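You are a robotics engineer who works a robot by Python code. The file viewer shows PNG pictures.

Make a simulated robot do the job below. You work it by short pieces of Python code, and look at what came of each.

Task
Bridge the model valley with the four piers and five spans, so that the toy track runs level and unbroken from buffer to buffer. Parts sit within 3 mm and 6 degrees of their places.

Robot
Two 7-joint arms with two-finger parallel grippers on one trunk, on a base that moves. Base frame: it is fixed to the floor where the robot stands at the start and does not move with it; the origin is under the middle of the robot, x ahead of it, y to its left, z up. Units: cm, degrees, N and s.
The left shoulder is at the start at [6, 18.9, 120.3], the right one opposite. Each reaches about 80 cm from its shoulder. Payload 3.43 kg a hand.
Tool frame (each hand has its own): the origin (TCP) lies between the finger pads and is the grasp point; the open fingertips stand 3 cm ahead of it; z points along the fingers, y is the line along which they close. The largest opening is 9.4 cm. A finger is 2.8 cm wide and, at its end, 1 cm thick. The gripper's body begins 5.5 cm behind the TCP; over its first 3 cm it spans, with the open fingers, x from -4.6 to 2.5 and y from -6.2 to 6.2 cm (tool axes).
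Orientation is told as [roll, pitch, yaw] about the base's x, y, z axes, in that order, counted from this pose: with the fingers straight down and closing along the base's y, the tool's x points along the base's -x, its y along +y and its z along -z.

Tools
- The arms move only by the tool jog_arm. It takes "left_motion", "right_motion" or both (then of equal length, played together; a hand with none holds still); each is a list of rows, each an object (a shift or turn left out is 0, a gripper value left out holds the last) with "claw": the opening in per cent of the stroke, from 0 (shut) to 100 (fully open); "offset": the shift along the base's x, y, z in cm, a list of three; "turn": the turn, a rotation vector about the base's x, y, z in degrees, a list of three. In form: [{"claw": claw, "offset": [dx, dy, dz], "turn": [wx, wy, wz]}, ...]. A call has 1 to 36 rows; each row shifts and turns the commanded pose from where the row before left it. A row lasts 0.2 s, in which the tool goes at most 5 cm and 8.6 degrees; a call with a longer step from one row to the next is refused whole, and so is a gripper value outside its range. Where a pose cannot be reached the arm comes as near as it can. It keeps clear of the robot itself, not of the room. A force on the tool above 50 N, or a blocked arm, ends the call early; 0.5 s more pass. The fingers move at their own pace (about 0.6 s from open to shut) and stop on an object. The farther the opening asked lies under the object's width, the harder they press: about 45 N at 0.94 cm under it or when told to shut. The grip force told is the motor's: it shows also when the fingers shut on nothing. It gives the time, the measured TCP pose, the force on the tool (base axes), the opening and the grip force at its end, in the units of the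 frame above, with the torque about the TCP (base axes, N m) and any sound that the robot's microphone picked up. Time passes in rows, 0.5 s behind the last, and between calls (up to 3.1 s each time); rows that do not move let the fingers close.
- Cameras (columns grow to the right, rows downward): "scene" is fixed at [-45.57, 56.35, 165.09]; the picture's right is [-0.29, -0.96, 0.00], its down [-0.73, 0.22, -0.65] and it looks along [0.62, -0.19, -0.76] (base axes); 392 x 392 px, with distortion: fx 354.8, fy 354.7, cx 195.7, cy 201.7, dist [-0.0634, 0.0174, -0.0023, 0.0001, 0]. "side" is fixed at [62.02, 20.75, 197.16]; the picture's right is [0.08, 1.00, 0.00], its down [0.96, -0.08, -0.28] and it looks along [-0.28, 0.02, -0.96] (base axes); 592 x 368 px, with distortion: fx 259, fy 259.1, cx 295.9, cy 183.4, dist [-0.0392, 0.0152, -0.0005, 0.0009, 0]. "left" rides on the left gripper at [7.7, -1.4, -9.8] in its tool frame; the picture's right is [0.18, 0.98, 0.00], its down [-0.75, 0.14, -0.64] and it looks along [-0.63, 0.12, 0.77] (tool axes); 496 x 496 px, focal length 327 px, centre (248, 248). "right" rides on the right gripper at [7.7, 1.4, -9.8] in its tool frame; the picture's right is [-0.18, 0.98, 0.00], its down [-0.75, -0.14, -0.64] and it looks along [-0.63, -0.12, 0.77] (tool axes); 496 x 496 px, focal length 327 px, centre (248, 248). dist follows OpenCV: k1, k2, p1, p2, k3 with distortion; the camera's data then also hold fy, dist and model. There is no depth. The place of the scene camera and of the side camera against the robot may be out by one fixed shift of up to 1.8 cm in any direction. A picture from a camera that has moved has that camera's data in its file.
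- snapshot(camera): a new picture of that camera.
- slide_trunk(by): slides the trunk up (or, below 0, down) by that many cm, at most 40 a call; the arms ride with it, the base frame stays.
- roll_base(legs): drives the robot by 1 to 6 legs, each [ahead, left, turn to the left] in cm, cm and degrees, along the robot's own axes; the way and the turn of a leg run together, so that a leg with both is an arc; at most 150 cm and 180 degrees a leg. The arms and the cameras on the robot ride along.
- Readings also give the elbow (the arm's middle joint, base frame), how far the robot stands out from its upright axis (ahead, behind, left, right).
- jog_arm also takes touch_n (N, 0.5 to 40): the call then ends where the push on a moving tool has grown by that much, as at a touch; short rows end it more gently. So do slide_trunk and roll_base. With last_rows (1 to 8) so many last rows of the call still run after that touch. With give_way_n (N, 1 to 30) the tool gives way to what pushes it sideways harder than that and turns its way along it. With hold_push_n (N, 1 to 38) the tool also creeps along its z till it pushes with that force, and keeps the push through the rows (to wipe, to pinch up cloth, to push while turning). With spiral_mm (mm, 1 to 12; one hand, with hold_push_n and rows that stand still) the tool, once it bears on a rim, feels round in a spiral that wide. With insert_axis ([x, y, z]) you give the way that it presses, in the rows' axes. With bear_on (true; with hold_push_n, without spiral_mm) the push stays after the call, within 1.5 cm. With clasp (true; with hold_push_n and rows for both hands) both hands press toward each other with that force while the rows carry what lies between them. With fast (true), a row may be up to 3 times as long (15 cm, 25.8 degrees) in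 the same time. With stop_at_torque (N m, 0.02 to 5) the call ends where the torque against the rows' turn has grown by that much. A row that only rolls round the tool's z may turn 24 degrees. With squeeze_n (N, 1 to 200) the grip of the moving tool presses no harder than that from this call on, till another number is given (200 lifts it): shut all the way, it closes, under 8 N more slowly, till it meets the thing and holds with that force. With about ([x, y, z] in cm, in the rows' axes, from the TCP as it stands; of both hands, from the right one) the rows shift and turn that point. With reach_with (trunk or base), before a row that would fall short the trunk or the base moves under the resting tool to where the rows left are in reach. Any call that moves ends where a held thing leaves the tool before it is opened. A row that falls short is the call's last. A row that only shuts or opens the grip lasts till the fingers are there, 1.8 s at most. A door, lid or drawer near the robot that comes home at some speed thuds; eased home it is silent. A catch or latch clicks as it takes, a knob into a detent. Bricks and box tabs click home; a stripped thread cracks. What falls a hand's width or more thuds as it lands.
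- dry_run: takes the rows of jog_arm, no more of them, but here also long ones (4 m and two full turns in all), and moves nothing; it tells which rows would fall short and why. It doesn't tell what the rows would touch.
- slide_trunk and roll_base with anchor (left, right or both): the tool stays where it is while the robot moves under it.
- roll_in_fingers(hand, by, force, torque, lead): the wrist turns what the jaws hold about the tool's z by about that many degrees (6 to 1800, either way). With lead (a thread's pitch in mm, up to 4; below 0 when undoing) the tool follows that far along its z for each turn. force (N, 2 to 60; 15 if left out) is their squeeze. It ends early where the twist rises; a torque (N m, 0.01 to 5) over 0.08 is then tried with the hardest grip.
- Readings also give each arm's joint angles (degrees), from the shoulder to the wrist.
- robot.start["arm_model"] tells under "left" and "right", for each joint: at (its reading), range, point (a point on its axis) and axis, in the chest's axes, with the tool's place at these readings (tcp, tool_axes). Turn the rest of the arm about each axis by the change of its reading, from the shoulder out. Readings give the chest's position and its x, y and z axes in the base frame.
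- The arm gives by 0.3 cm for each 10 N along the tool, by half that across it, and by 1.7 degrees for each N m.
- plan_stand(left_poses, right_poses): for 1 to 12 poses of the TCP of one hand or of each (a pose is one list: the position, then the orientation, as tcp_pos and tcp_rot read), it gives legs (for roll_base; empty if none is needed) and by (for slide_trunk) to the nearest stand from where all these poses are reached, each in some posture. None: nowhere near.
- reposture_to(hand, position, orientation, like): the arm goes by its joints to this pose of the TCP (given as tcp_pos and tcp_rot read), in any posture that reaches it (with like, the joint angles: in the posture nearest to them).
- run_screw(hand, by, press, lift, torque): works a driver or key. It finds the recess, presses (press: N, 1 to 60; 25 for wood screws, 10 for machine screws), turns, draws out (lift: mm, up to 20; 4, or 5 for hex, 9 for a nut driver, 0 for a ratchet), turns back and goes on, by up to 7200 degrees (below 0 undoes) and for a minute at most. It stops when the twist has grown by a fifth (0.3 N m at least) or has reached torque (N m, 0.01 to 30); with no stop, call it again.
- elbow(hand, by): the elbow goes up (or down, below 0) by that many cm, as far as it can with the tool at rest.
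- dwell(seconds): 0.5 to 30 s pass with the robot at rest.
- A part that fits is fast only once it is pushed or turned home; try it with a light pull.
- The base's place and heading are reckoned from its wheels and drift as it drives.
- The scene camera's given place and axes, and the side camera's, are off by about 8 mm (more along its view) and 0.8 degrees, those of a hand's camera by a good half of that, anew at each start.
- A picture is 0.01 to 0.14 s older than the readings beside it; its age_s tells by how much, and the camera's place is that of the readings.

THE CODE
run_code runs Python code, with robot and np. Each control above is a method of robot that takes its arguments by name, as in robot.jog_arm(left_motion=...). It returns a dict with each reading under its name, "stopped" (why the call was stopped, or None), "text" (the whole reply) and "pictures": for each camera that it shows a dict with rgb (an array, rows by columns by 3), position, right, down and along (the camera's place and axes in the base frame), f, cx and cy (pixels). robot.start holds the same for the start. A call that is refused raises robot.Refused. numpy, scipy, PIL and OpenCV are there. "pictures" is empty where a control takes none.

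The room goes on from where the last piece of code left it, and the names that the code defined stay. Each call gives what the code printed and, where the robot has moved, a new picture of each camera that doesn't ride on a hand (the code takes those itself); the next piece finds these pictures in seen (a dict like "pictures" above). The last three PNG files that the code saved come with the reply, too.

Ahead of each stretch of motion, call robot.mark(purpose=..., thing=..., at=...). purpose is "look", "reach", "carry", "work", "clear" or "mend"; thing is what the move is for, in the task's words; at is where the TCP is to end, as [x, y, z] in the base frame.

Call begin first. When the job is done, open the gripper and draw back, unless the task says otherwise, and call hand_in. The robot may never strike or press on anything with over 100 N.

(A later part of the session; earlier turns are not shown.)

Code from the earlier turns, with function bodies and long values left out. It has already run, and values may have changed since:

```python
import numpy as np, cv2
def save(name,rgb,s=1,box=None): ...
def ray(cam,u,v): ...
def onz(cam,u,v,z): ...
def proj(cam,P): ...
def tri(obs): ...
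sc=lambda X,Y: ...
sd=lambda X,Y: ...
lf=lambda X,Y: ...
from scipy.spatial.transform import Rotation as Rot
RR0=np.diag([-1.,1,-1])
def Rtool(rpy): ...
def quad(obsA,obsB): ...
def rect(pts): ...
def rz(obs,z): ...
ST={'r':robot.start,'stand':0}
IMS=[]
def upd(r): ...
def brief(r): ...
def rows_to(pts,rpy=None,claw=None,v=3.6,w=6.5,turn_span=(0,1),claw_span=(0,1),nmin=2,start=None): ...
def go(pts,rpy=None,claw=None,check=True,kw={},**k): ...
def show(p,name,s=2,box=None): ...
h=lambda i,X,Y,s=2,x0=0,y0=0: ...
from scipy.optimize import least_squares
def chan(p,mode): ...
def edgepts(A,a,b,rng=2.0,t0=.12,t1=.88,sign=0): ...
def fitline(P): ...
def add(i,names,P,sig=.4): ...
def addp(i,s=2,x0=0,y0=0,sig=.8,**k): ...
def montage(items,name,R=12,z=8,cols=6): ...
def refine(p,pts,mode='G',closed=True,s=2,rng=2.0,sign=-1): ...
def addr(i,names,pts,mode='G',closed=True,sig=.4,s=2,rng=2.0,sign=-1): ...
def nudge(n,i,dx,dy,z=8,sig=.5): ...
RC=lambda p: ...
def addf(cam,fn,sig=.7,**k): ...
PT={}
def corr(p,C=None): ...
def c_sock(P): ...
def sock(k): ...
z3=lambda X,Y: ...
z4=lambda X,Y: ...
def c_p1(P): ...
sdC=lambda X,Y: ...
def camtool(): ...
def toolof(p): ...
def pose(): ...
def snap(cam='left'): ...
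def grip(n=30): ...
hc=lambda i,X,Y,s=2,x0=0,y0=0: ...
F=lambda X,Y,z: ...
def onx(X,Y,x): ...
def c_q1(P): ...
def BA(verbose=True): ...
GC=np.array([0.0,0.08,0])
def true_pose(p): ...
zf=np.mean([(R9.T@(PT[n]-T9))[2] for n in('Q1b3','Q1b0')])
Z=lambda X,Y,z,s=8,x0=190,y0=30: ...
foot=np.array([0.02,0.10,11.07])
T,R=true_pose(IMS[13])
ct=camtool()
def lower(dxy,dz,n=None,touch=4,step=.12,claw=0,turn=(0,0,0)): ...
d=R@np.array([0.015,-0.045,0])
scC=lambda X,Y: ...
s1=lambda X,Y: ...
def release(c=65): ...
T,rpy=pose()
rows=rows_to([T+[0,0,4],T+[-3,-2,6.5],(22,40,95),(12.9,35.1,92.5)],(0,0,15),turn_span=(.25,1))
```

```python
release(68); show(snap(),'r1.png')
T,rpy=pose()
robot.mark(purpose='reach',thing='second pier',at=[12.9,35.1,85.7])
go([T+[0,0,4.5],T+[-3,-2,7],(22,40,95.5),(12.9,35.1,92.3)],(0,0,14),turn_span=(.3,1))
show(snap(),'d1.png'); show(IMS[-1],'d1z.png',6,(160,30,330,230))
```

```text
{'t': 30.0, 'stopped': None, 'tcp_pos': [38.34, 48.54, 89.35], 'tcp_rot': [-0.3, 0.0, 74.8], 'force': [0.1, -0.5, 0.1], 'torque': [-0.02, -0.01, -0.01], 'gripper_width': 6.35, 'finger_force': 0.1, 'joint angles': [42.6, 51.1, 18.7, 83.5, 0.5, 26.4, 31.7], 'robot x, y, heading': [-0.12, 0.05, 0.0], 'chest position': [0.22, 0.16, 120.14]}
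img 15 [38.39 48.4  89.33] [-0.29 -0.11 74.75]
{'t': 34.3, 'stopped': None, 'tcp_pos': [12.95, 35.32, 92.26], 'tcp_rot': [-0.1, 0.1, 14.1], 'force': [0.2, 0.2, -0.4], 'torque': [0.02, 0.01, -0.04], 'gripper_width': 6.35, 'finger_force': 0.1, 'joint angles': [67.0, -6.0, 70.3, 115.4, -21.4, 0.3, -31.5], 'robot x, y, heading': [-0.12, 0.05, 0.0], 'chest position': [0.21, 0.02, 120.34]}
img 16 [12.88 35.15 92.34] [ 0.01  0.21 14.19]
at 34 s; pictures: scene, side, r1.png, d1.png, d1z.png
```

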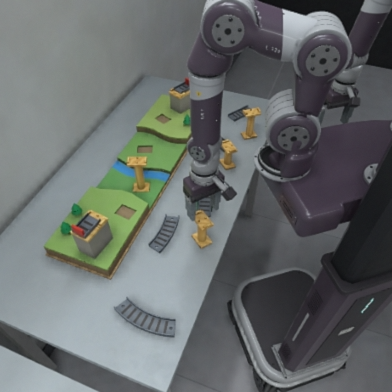

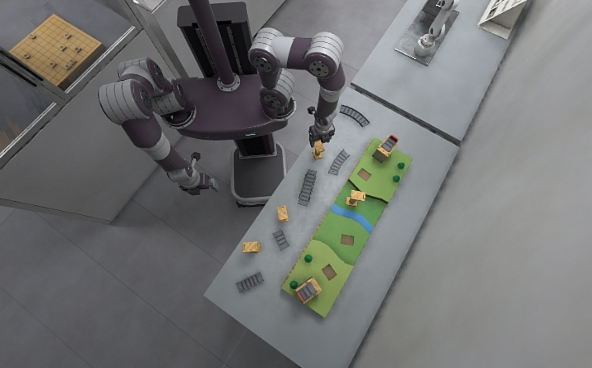

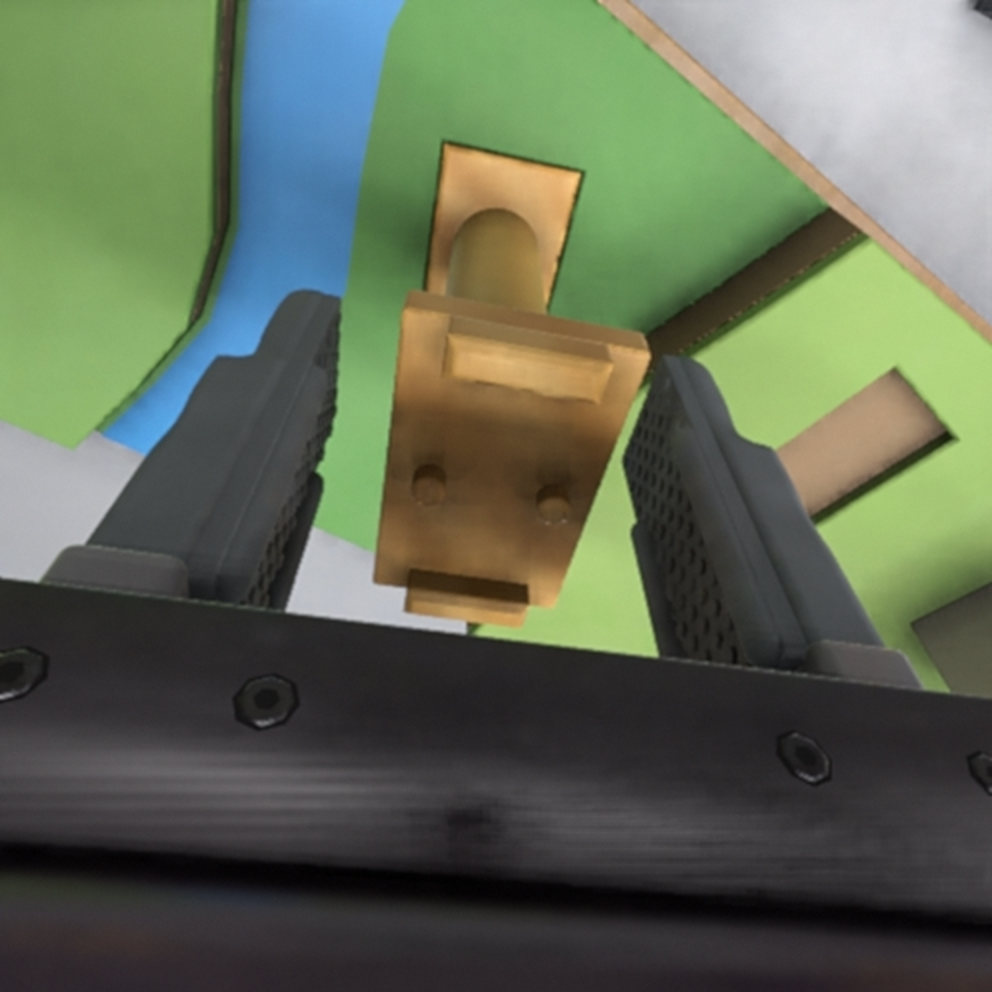

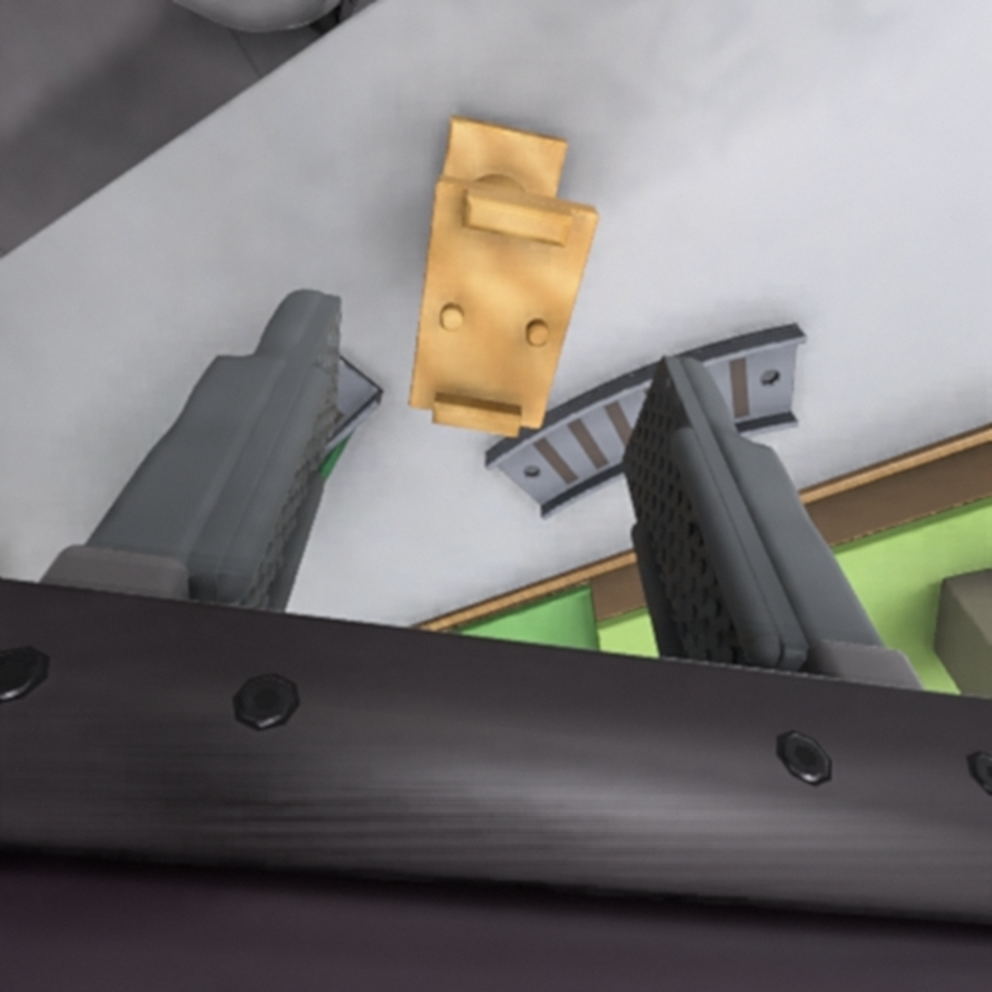

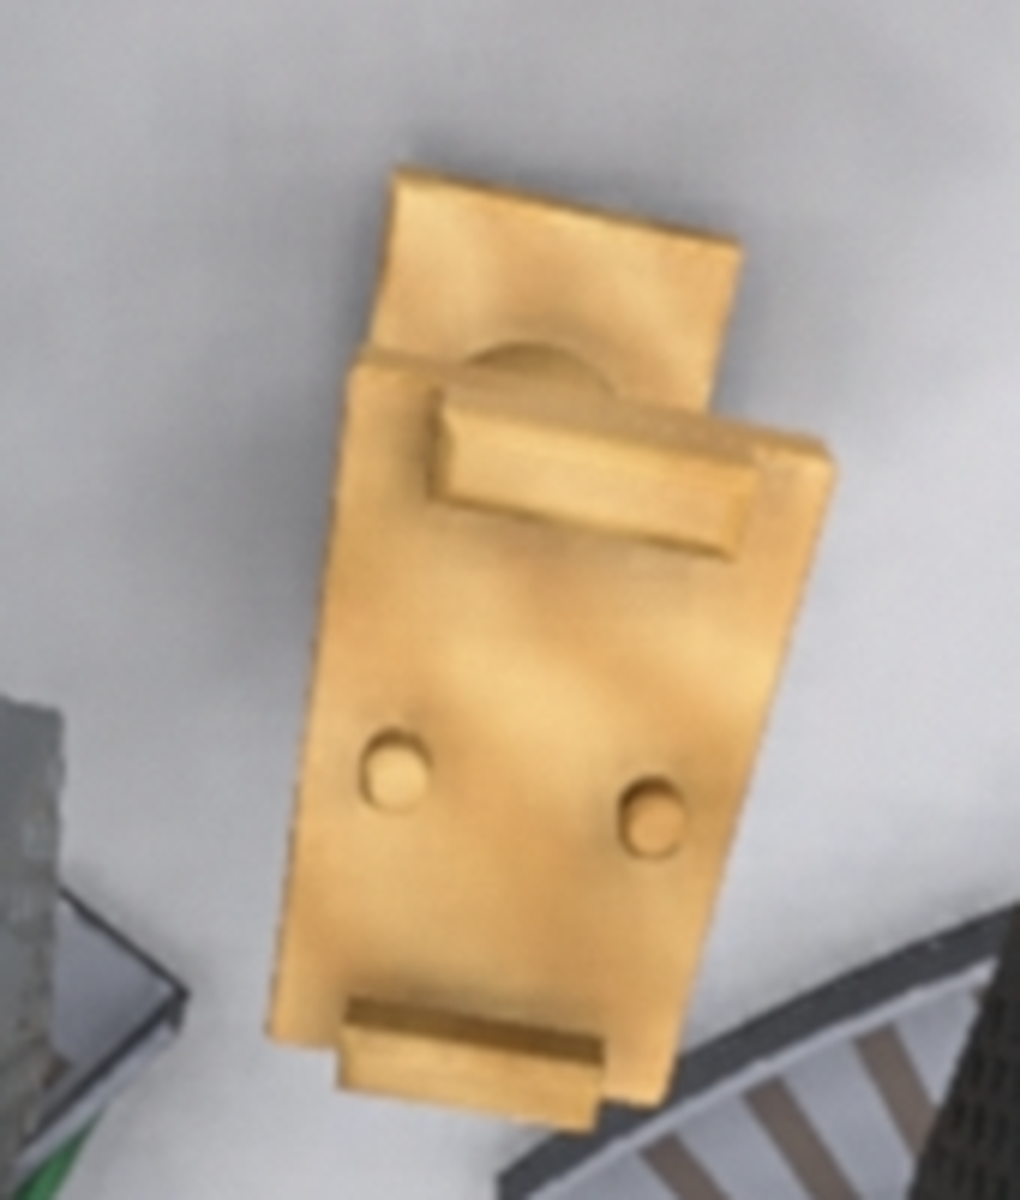

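```python
addp(16,S2a=(770,377),S2b=(532,471),abN=(597,624),sig=.6)
addp(14,12,205,55,.3,B3=(190,155),B0=(1050,335))
addr(14,'A3 A0 A1 A2',[(897,363),(959,436),(810,526),(746,469)])
SD=BA()
zfoot=(PT['Q1b0'][2]+PT['Q1b3'][2])/2
def pier_model(x,y,yaw,zt,zb):
    # order: cap near-left, near-right, far-right, far-left, peg left, peg right, foot near-left, near-right (camera behind, looking along yaw)
    M=np.array([[-2.95,-1.88,zt],[-2.95,1.88,zt],[2.95,1.88,zt],[2.95,-1.88,zt],[0,-1.09,zt+.45],[0,1.09,zt+.45],[-2.69,-2.01,zb],[-2.69,2.01,zb]])
    return M@Rot.from_euler('z',yaw,degrees=True).as_matrix().T+[x,y,0]
def fit_pier(i,pix,x0,s=6,o=(160,30),zb=None):
    cam=corr(IMS[i]);uv=(np.array(pix,float)+.5)/s-.5+o
    r=least_squares(lambda x:(proj(cam,pier_model(*x,zb or zfoot))-uv).ravel(),x0,loss='soft_l1',f_scale=.7)
    print('pier x,y,yaw,ztop',r.x,'res',r.fun.round(1));return r.x
P2=fit_pier(16,[(350,372),(837,464),(664,1110),(268,1037),(396,782),(653,829),(396,176),(745,246)],[13,35,14,86.5])
print('P1 height',PT['Q1c0'][2]-zfoot,'P2',P2[3]-zfoot,'A-B',sock('A')[0][2]-sock('B')[0][2],PT['S2a'],PT['S2b'])
```

```text
cost 195.0 dof 332
X [ 0.05  0.55  0.46  0.12  0.23 -0.24  0.01] +- [0.05 0.04 0.04 0.1  0.09 0.07 0.14] X tool [-0.69  0.18 -0.  ] stand {0: array([0., 0., 0.])}
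scene rms 0.54  [('P1b3', [-1.7, -0.9])]
12 rms 0.33 [-0.03 -0.03 -0.02 -0.07  0.06  0.02] []
13 rms 0.26 [0.02 0.02 0.01 0.07 0.02 0.07] []
16 rms 0.65 [ 0.03  0.02  0.06  0.11 -0.14  0.01] [('abN', [0.0, 1.6])]
14 rms 0.14 [ 0.01 -0.03 -0.02 -0.03  0.01 -0.04] []
pier x,y,yaw,ztop [13.   35.34 14.43 86.51] res [ 0.1  0.   0.1  0.9 -0.2 -1.4  0.3  0.4  0.1  0.1  0.1 -0.2 -0.6 -0.8 -0.1  0. ]
P1 height 11.80059748482742 P2 9.072904141271167 A-B 2.681805342995702 [14.15 48.92 77.32] [23.02 41.98 77.33]
at 34 s; pictures: none, as the robot has not moved
```

```python
def pick_pier(P,name):
    yaw=P[2]; tgt=np.array([P[0],P[1],P[3]-.8])-Rtool([0,0,yaw])@GC
    robot.mark(purpose='reach',thing=name,at=tgt.tolist())
    go([tgt+[0,0,3.5],tgt],(0,0,yaw),claw=60,v=2.0,turn_span=(0,.6))
    p=snap();show(p,'e0.png')
    r=grip(200); assert 3.9<r['left_gripper_width']<4.4
    return p
pick_pier(P2,'second pier')
T,_=pose();A=sock('A');print(A)
robot.mark(purpose='carry',thing='second pier',at=[26.8,55.5,89.3])
go([T+[0.1,0.1,2.5],T+[3,4.5,7],(22,48.5,94),(26.8,55.5,93.3)],(0,0,44.3),claw=0,turn_span=(.15,.95))
show(snap(),'c1.png'); show(IMS[-1],'c1z.png',8,(190,30,320,170))
```

```text
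{'t': 35.8, 'stopped': None, 'tcp_pos': [13.14, 35.55, 85.61], 'tcp_rot': [0.0, 0.2, 14.1], 'force': [0.8, -0.5, 0.5], 'torque': [0.0, -0.02, 0.04], 'gripper_width': 5.64, 'finger_force': 0.1, 'joint angles': [66.4, -6.5, 94.3, 91.6, -21.9, 0.6, -30.4], 'robot x, y, heading': [-0.12, 0.05, 0.0], 'chest position': [0.21, 0.03, 120.34]}
img 17 [13.12 35.44 85.82] [ 0.06  0.18 14.11]
{'t': 36.7, 'stopped': None, 'tcp_pos': [13.24, 35.34, 85.69], 'tcp_rot': [0.0, 0.1, 14.1], 'force': [-0.8, 0.1, 1.8], 'torque': [0.07, 0.15, 0.05], 'gripper_width': 4.16, 'finger_force': 44.8, 'joint angles': [66.7, -6.3, 93.9, 92.0, -21.9, 0.3, -30.7], 'robot x, y, heading': [-0.12, 0.05, 0.0], 'chest position': [0.21, 0.01, 120.34]}
(array([26.8 , 55.51, 81.01]), np.float64(5.53), np.float64(44.4), np.float64(4.16), np.float64(-45.6))
{'t': 39.8, 'stopped': None, 'tcp_pos': [26.92, 55.66, 93.3], 'tcp_rot': [-0.1, -0.1, 44.4], 'force': [-0.1, 0.2, 0.2], 'torque': [-0.05, 0.04, 0.03], 'gripper_width': 4.16, 'finger_force': 44.9, 'joint angles': [60.4, 53.7, 1.1, 100.8, 0.3, 24.1, -16.3], 'robot x, y, heading': [-0.12, 0.05, 0.0], 'chest position': [0.06, 0.2, 121.33]}
img 18 [27.   55.53 93.35] [-0.11 -0.21 44.33]
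at 40 s; pictures: scene, side, e0.png, c1.png, c1z.png
```

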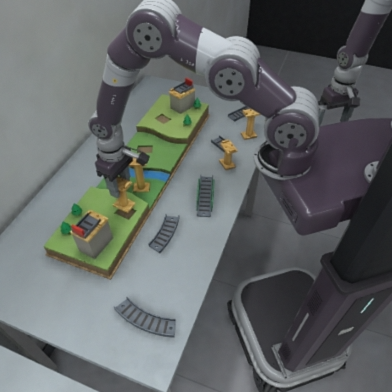

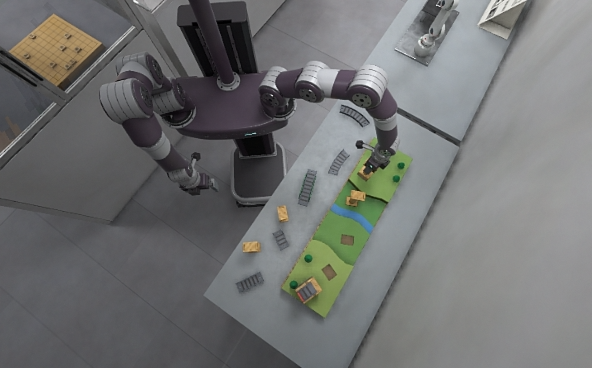

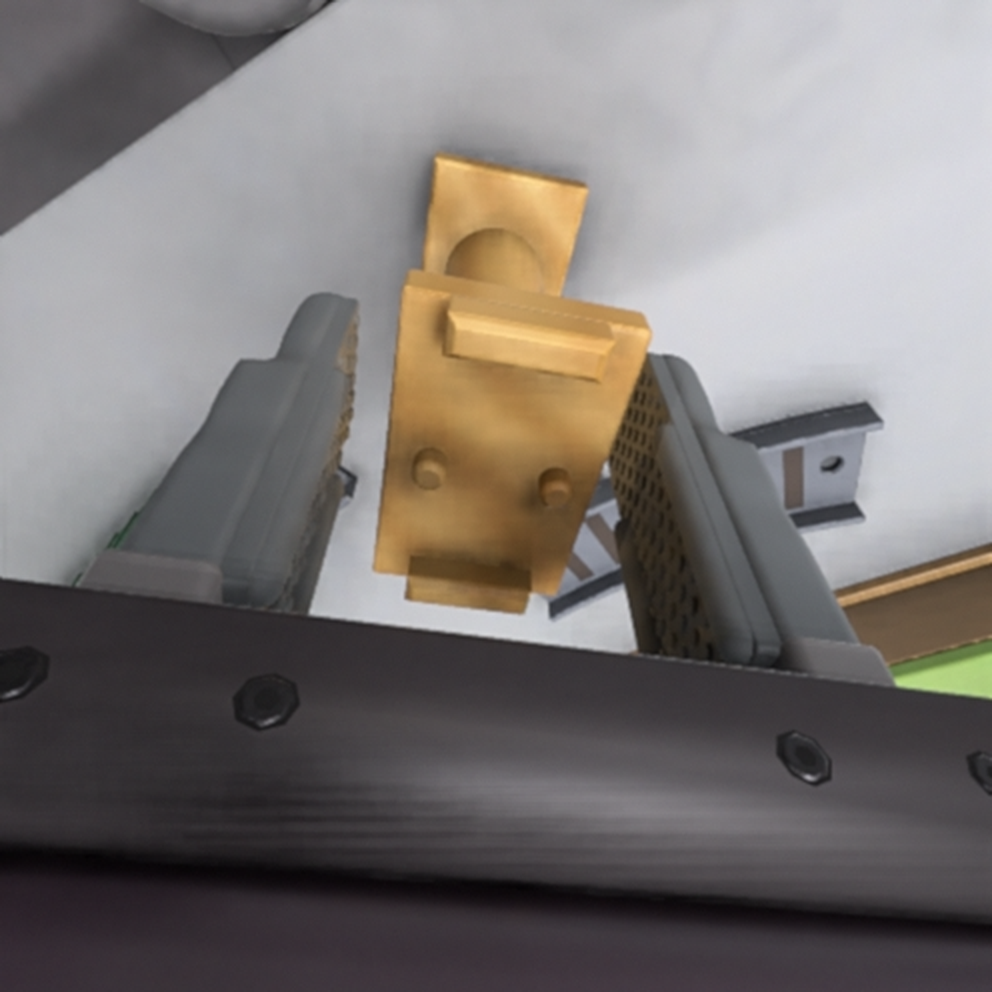

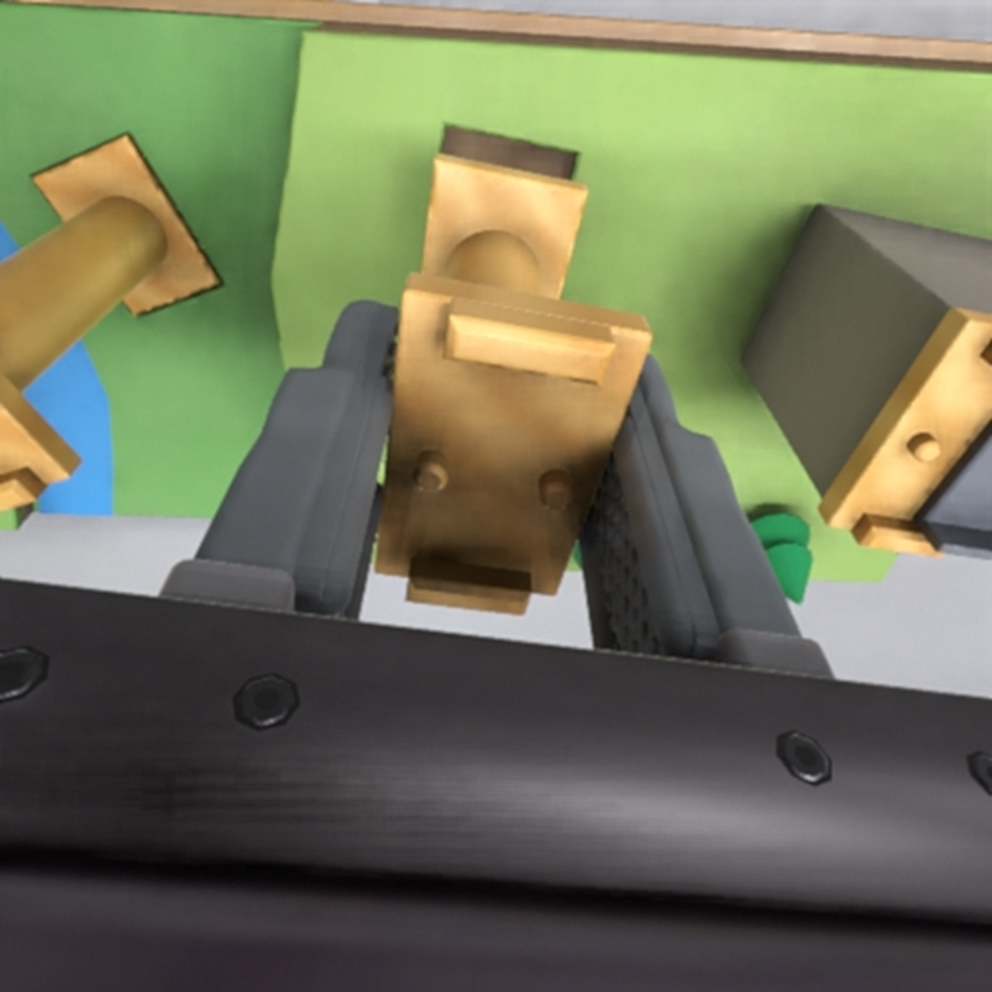

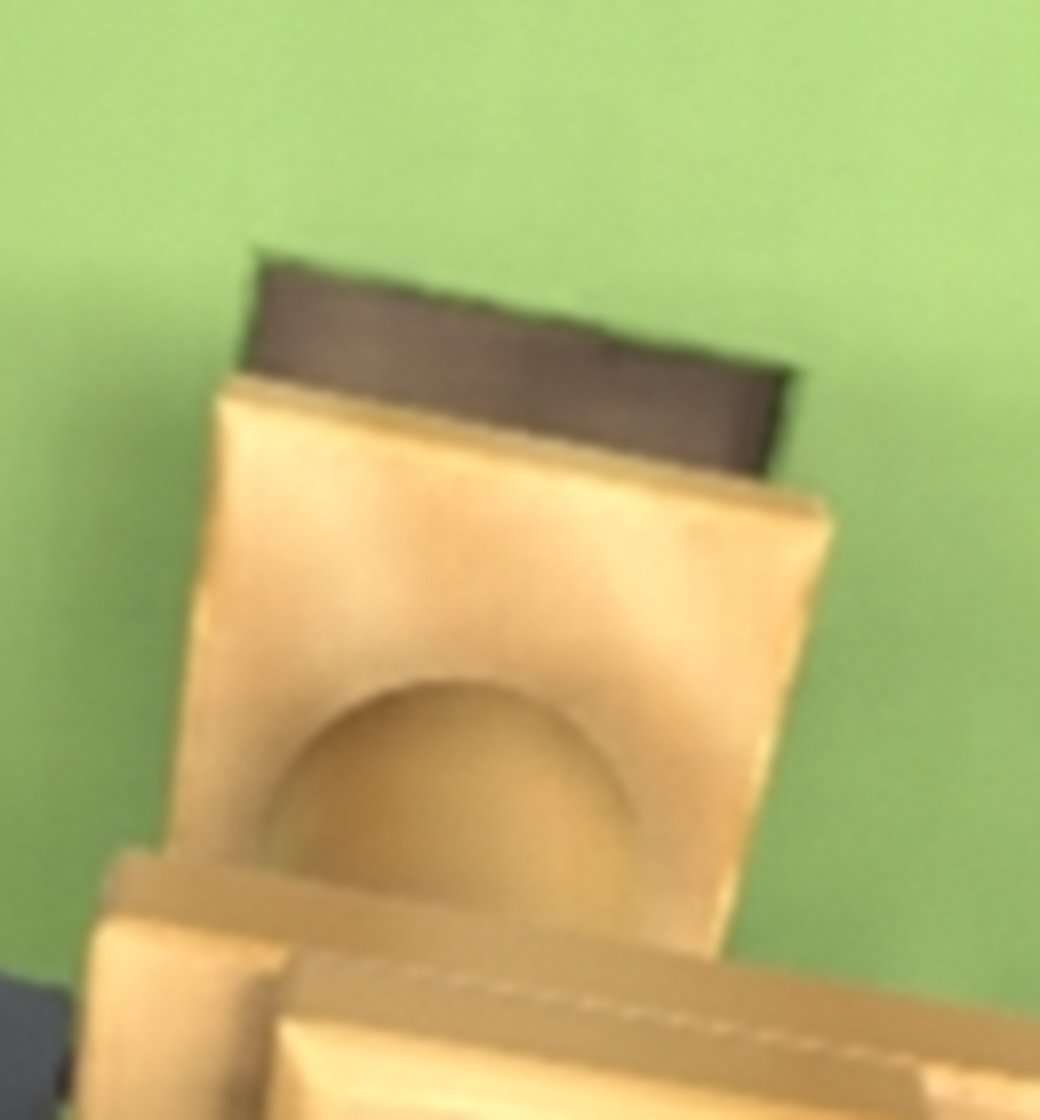

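```python
def held_foot(zf,pl,pr,pl2,pr2,s=8,x0=190,y0=30):
    global ct; ct=camtool()
    fl,fr,fl2,fr2=[Z(*q,zf,s,x0,y0) for q in(pl,pr,pl2,pr2)]
    e=(fl-fl2)/np.linalg.norm(fl-fl2)+(fr-fr2)/np.linalg.norm(fr-fr2);n=(fr-fl)/np.linalg.norm(fr-fl)
    a=(np.degrees(np.arctan2(e[1],e[0]))+np.degrees(np.arctan2(-n[0],n[1])))/2
    c=(fl+fr)/2-2.70*np.array([np.cos(np.radians(a)),np.sin(np.radians(a)),0])
    print('foot',fl,fr,fl2,fr2,'width',np.linalg.norm(fr-fl).round(2),'centre',c,'angle in tool',round(a,2));return c,a
def sock_in_tool(k,i):
    T,R=true_pose(IMS[i]);q=np.array([R.T@(PT[k+str(j)]-T) for j in range(4)]);e=q[0]+q[3]-q[1]-q[2]
    a=np.degrees(np.arctan2(e[1],e[0]));print('socket in tool',q.mean(0),'angle',round(a,2),'tool',T,Rot.from_matrix(R@RR0.T).as_euler('xyz',degrees=True));return q.mean(0),a,T,R
addp(18,8,190,30,.35,A3=(255,252),A0=(802,369))
addp(18,B0=(128,131),B1=(223,287),B2=(136,317),B3=(30,177),abN=(305,31),rv3=(112,515),Ab1peg=(926,448),sig=.6)
addp(17,S2a=(833,464),sig=.6)
addp(2,Ab1peg=(673,485),sig=.6)
SD=BA();print(PT['Ab1peg'])
foot,fa=held_foot(8.35,(216,399),(835,522),(167,850),(720,955))
c,a,T,R=sock_in_tool('A',18);A=sock('A');print(A)
```

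```text
cost 213.9 dof 351
X [ 0.04  0.54  0.45  0.11  0.24 -0.21 -0.  ] +- [0.05 0.04 0.04 0.09 0.09 0.07 0.13] X tool [-0.69  0.17 -0.  ] stand {0: array([0., 0., 0.])}
scene rms 0.54  [('P1b3', [-1.6, -0.9])]
16 rms 0.58 [ 0.03  0.03  0.07  0.13 -0.14  0.01] []
14 rms 0.15 [ 0.01 -0.03 -0.01 -0.02  0.01 -0.02] []
18 rms 0.53 [-0.04 -0.   -0.05 -0.04  0.16 -0.03] [('B1', [0.7, -1.9])]
17 rms 0.15 [ 0.03 -0.02 -0.01 -0.03 -0.03 -0.04] []
[19.58 63.   90.44]
foot [ 2.74 -2.01  8.35] [2.78 2.03 8.35] [-0.19 -1.98  8.35] [-0.2   2.02  8.35] width 4.04 centre [0.06 0.03 8.35] angle in tool -0.41
socket in tool [ 0.13  0.1  12.27] angle -0.13 tool [26.96 55.52 93.3 ] [-0.02 -0.07 44.3 ]
(array([26.81, 55.51, 81.03]), np.float64(5.53), np.float64(44.4), np.float64(4.17), np.float64(-45.6))
at 40 s; pictures: none, as the robot has not moved
```

```python
def rpy_of(R): return Rot.from_matrix(R@RR0.T).as_euler('xyz',degrees=True)
def to_rim(k,i,foot,fa,h=.85):
    c,a,T,R=sock_in_tool(k,i);r0=rpy_of(R);yaw=r0[2]-(a-fa)
    tgt=sock(k)[0]+[0,0,h]-Rtool([0,0,yaw])@foot;print('target',tgt,yaw)
    go([tgt+[0,0,1.2],tgt],(0,0,yaw),claw=0,v=1.3,turn_span=(0,.6),start=(T,r0))
    show(snap(),'c1.png'); show(IMS[-1],'c1z.png',10,(195,60,315,160))
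to_rim('A',18,foot,-.3)
```

```text
socket in tool [ 0.13  0.1  12.27] angle -0.13 tool [26.96 55.52 93.3 ] [-0.02 -0.07 44.3 ]
target [26.87 55.53 90.23] 44.13252992735171
{'t': 41.6, 'stopped': None, 'tcp_pos': [26.92, 55.51, 90.04], 'tcp_rot': [-0.1, -0.1, 44.4], 'force': [-0.6, 0.0, -0.4], 'torque': [0.0, -0.02, 0.02], 'gripper_width': 4.16, 'finger_force': 45.4, 'joint angles': [60.5, 56.9, 2.4, 99.0, 0.3, 21.5, -16.4], 'robot x, y, heading': [-0.12, 0.05, 0.0], 'chest position': [0.11, 0.19, 120.67]}
img 19 [26.75 55.49 90.15] [-0.11 -0.25 44.39]
at 42 s; pictures: scene, side, c1.png, c1z.png
```

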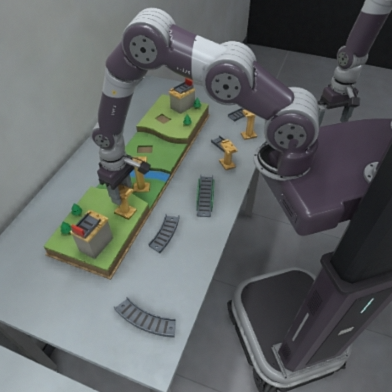

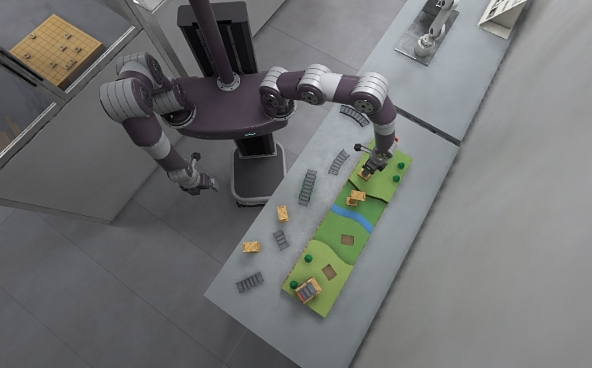

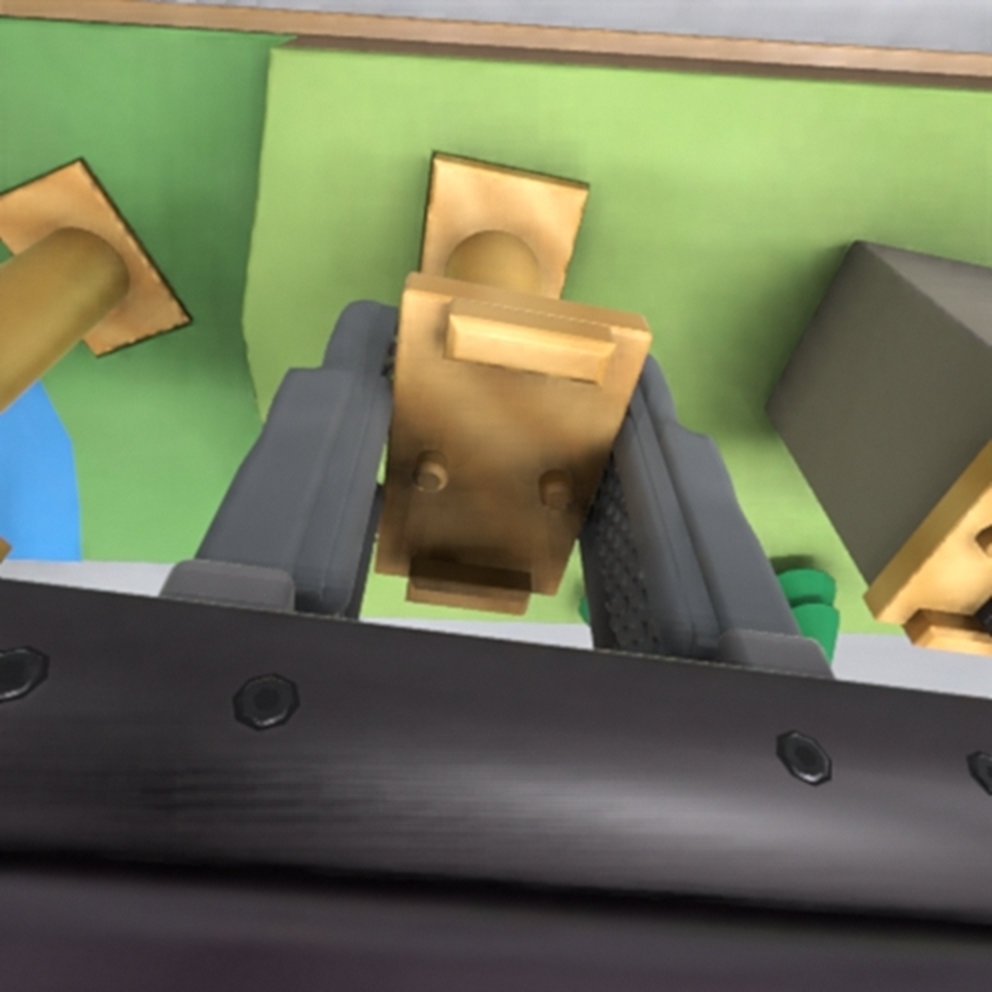

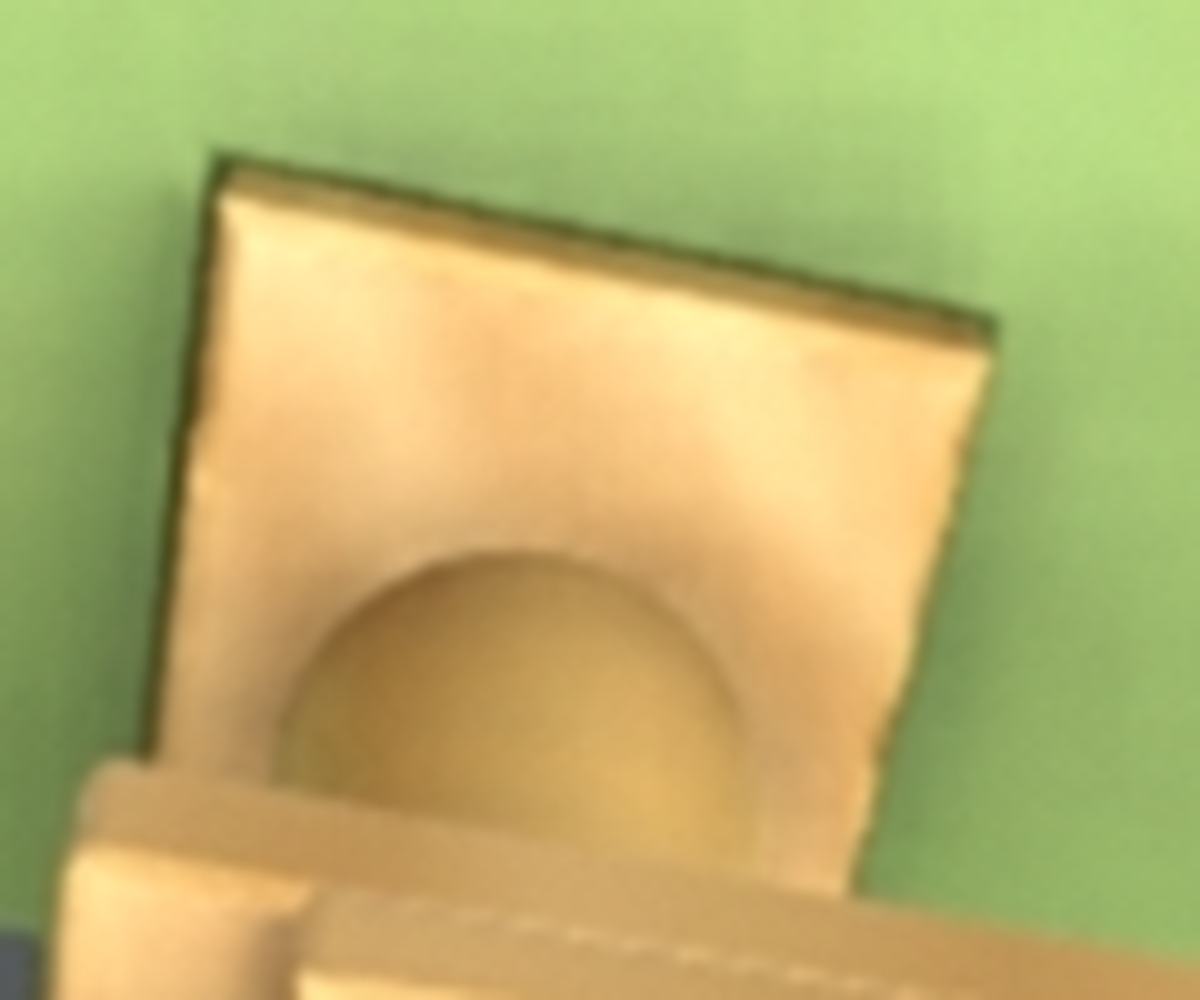

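```python
addp(19,10,195,60,.3,A3=(212,148),A0=(1002,315))
addp(19,B0=(81,156),B1=(194,322),B2=(98,357),abN=(271,49),rv3=(80,561),sig=.6)
SD=BA()
f2,fa2=held_foot(8.35,(217,198),(996,352),(157,755),(848,895),10,195,60)
c,a,T,R=sock_in_tool('A',19)
d=(sock('A')[0]-(T+R@foot));print(d,a-fa2)
assert np.linalg.norm(d[:2])<.2
lower(d[:2],1.3,step=.14)
show(snap(),'c1.png'); show(IMS[-1],'c1z.png',10,(195,60,315,160))
```

```text
cost 231.1 dof 365
X [ 0.03  0.55  0.46  0.11  0.28 -0.21 -0.03] +- [0.05 0.04 0.03 0.09 0.09 0.07 0.13] X tool [-0.7   0.16 -0.  ] stand {0: array([0., 0., 0.])}
scene rms 0.54  [('P1b3', [-1.6, -0.9])]
7 rms 0.4 [-0.    0.02 -0.   -0.07  0.02 -0.08] [('Q1c0', [0.7, 0.7])]
16 rms 0.6 [ 0.03  0.03  0.07  0.13 -0.14  0.02] []
18 rms 0.5 [-0.06 -0.01 -0.04 -0.03  0.17 -0.01] [('B1', [0.8, -1.7])]
17 rms 0.14 [ 0.03 -0.02 -0.01 -0.03 -0.03 -0.04] []
19 rms 0.35 [ 0.04  0.02 -0.06 -0.03  0.02 -0.09] []
foot [ 2.74 -2.02  8.35] [2.78 2.04 8.35] [-0.15 -1.99  8.35] [-0.21  2.02  8.35] width 4.07 centre [0.06 0.03 8.35] angle in tool -0.36
socket in tool [0.04 0.01 9.02] angle -0.14 tool [26.79 55.52 90.09] [-0.12 -0.22 44.3 ]
[ 0.03  0.01 -0.67] 0.22407457914823908
{'t': 43.6, 'stopped': "stopped in row 8 (left hand): the force on the tool changed by as much as was asked; the commanded pose now lies on the row's line, as far along as the tool got", 'tcp_pos': [26.67, 55.66, 89.36], 'tcp_rot': [-0.1, -0.2, 44.4], 'force': [0.1, 0.3, -1.7], 'torque': [0.08, -0.07, 0.01], 'gripper_width': 4.16, 'finger_force': 45.2, 'joint angles': [60.6, 57.7, 2.6, 98.4, 0.5, 20.9, -16.7], 'robot x, y, heading': [-0.12, 0.05, 0.0], 'chest position': [0.12, 0.21, 120.67]}
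  >> stopped in row 8 (left hand): the force on the tool changed by as much as was asked; the commanded pose now lies on the row's line, as far along as the tool got
img 20 [26.74 55.58 89.44] [-0.13 -0.16 44.37]
at 44 s; pictures: scene, side, c1.png, c1z.png
```

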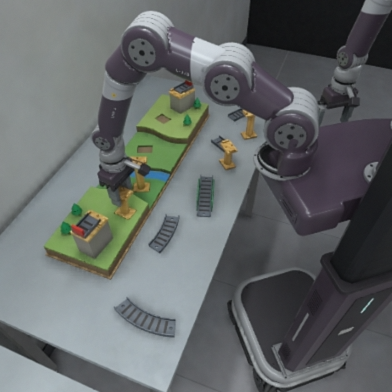

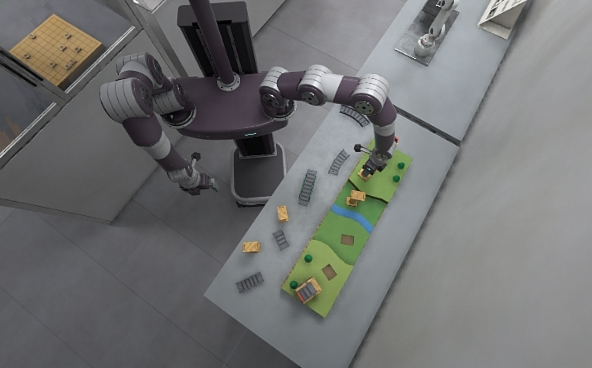

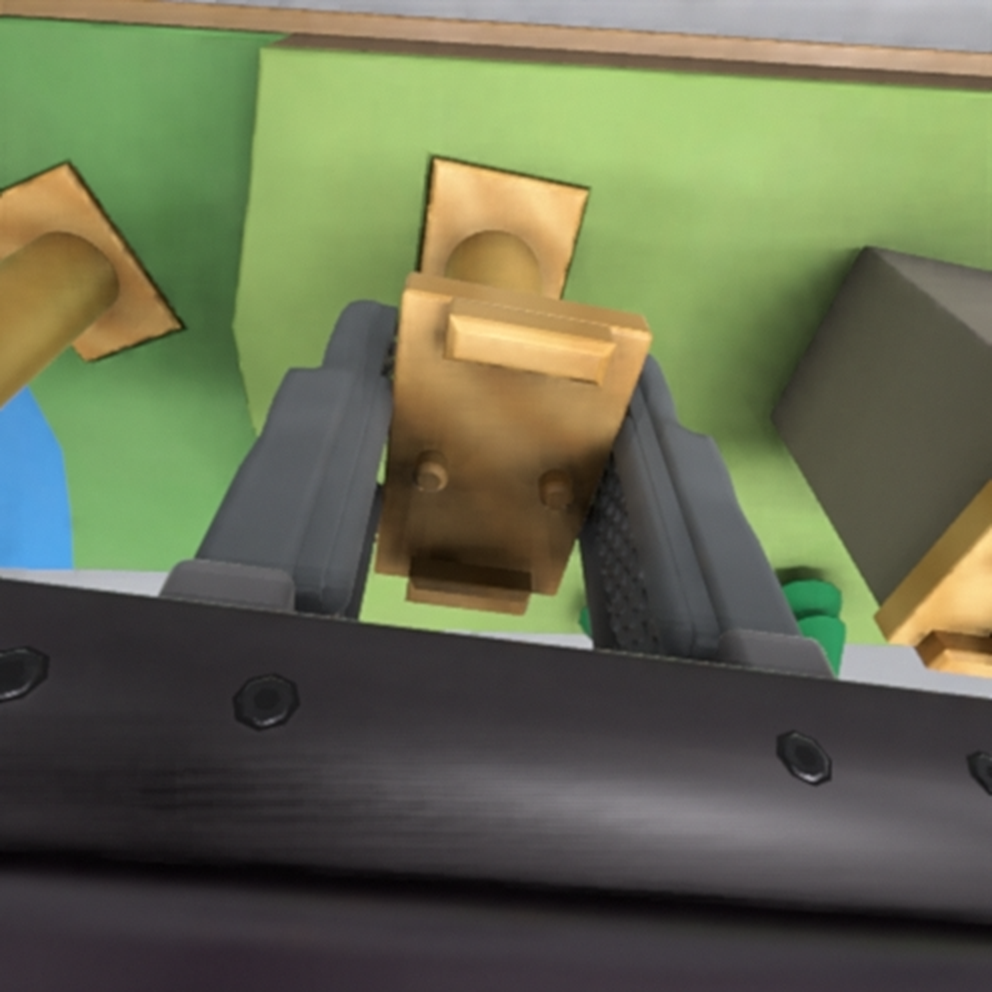

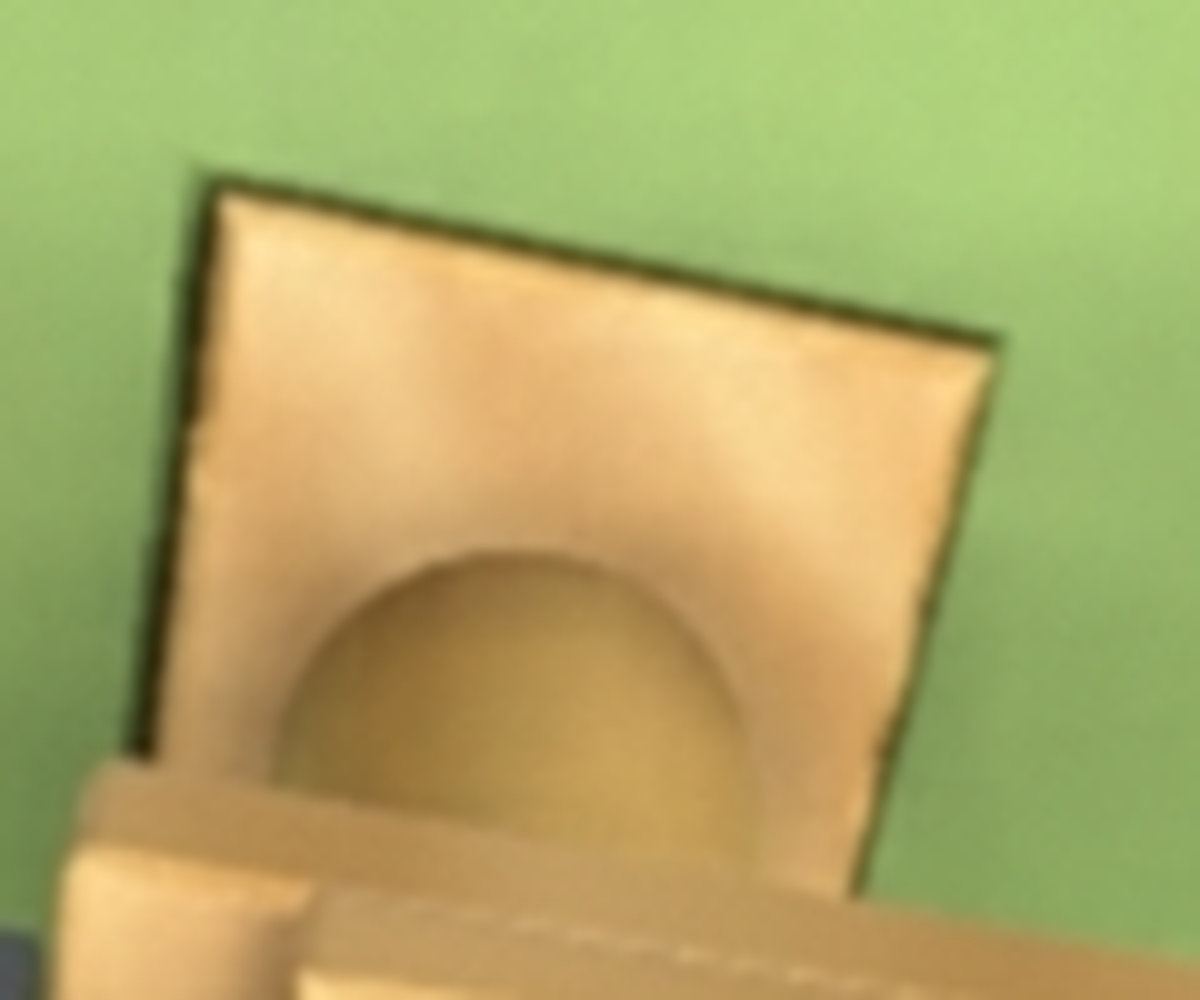

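```python
T,rpy=pose()
robot.mark(purpose='clear',thing='second pier',at=(T+[0,0,5]).tolist())
release(68); show(snap(),'r1.png')
robot.mark(purpose='reach',thing='small curved span',at=[18.2,45,79.5])
T,rpy=pose()
go([T+[0,0,4.5],T+[-2.5,-3.2,6],(19,46,92),(18.2,45,85)],(0,0,-38),turn_span=(.2,.95),w=7.5)
show(snap(),'d1.png'); show(IMS[-1],'d1z.png',4,(150,0,350,290))
```

```text
{'t': 44.2, 'stopped': None, 'tcp_pos': [26.71, 55.58, 89.4], 'tcp_rot': [-0.1, -0.2, 44.4], 'force': [-0.3, 0.0, 0.3], 'torque': [-0.03, 0.02, -0.01], 'gripper_width': 6.35, 'finger_force': 0.1, 'joint angles': [60.7, 57.7, 2.7, 98.5, 0.4, 20.8, -16.7], 'robot x, y, heading': [-0.12, 0.05, 0.0], 'chest position': [0.1, 0.17, 120.68]}
img 21 [26.72 55.44 89.53] [-0.05 -0.2  44.51]
{'t': 48.4, 'stopped': None, 'tcp_pos': [18.24, 45.08, 84.94], 'tcp_rot': [-0.2, 0.0, -37.9], 'force': [0.6, -0.2, 0.1], 'torque': [-0.02, 0.02, 0.03], 'gripper_width': 6.35, 'finger_force': 0.1, 'joint angles': [65.1, 52.3, 17.2, 117.4, 0.2, -6.8, -103.3], 'robot x, y, heading': [-0.12, 0.05, 0.0], 'chest position': [0.08, 0.16, 120.71]}
img 22 [18.18 45.13 84.93] [ -0.07   0.1  -37.87]
at 48 s; pictures: scene, side, r1.png, d1.png, d1z.png
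```

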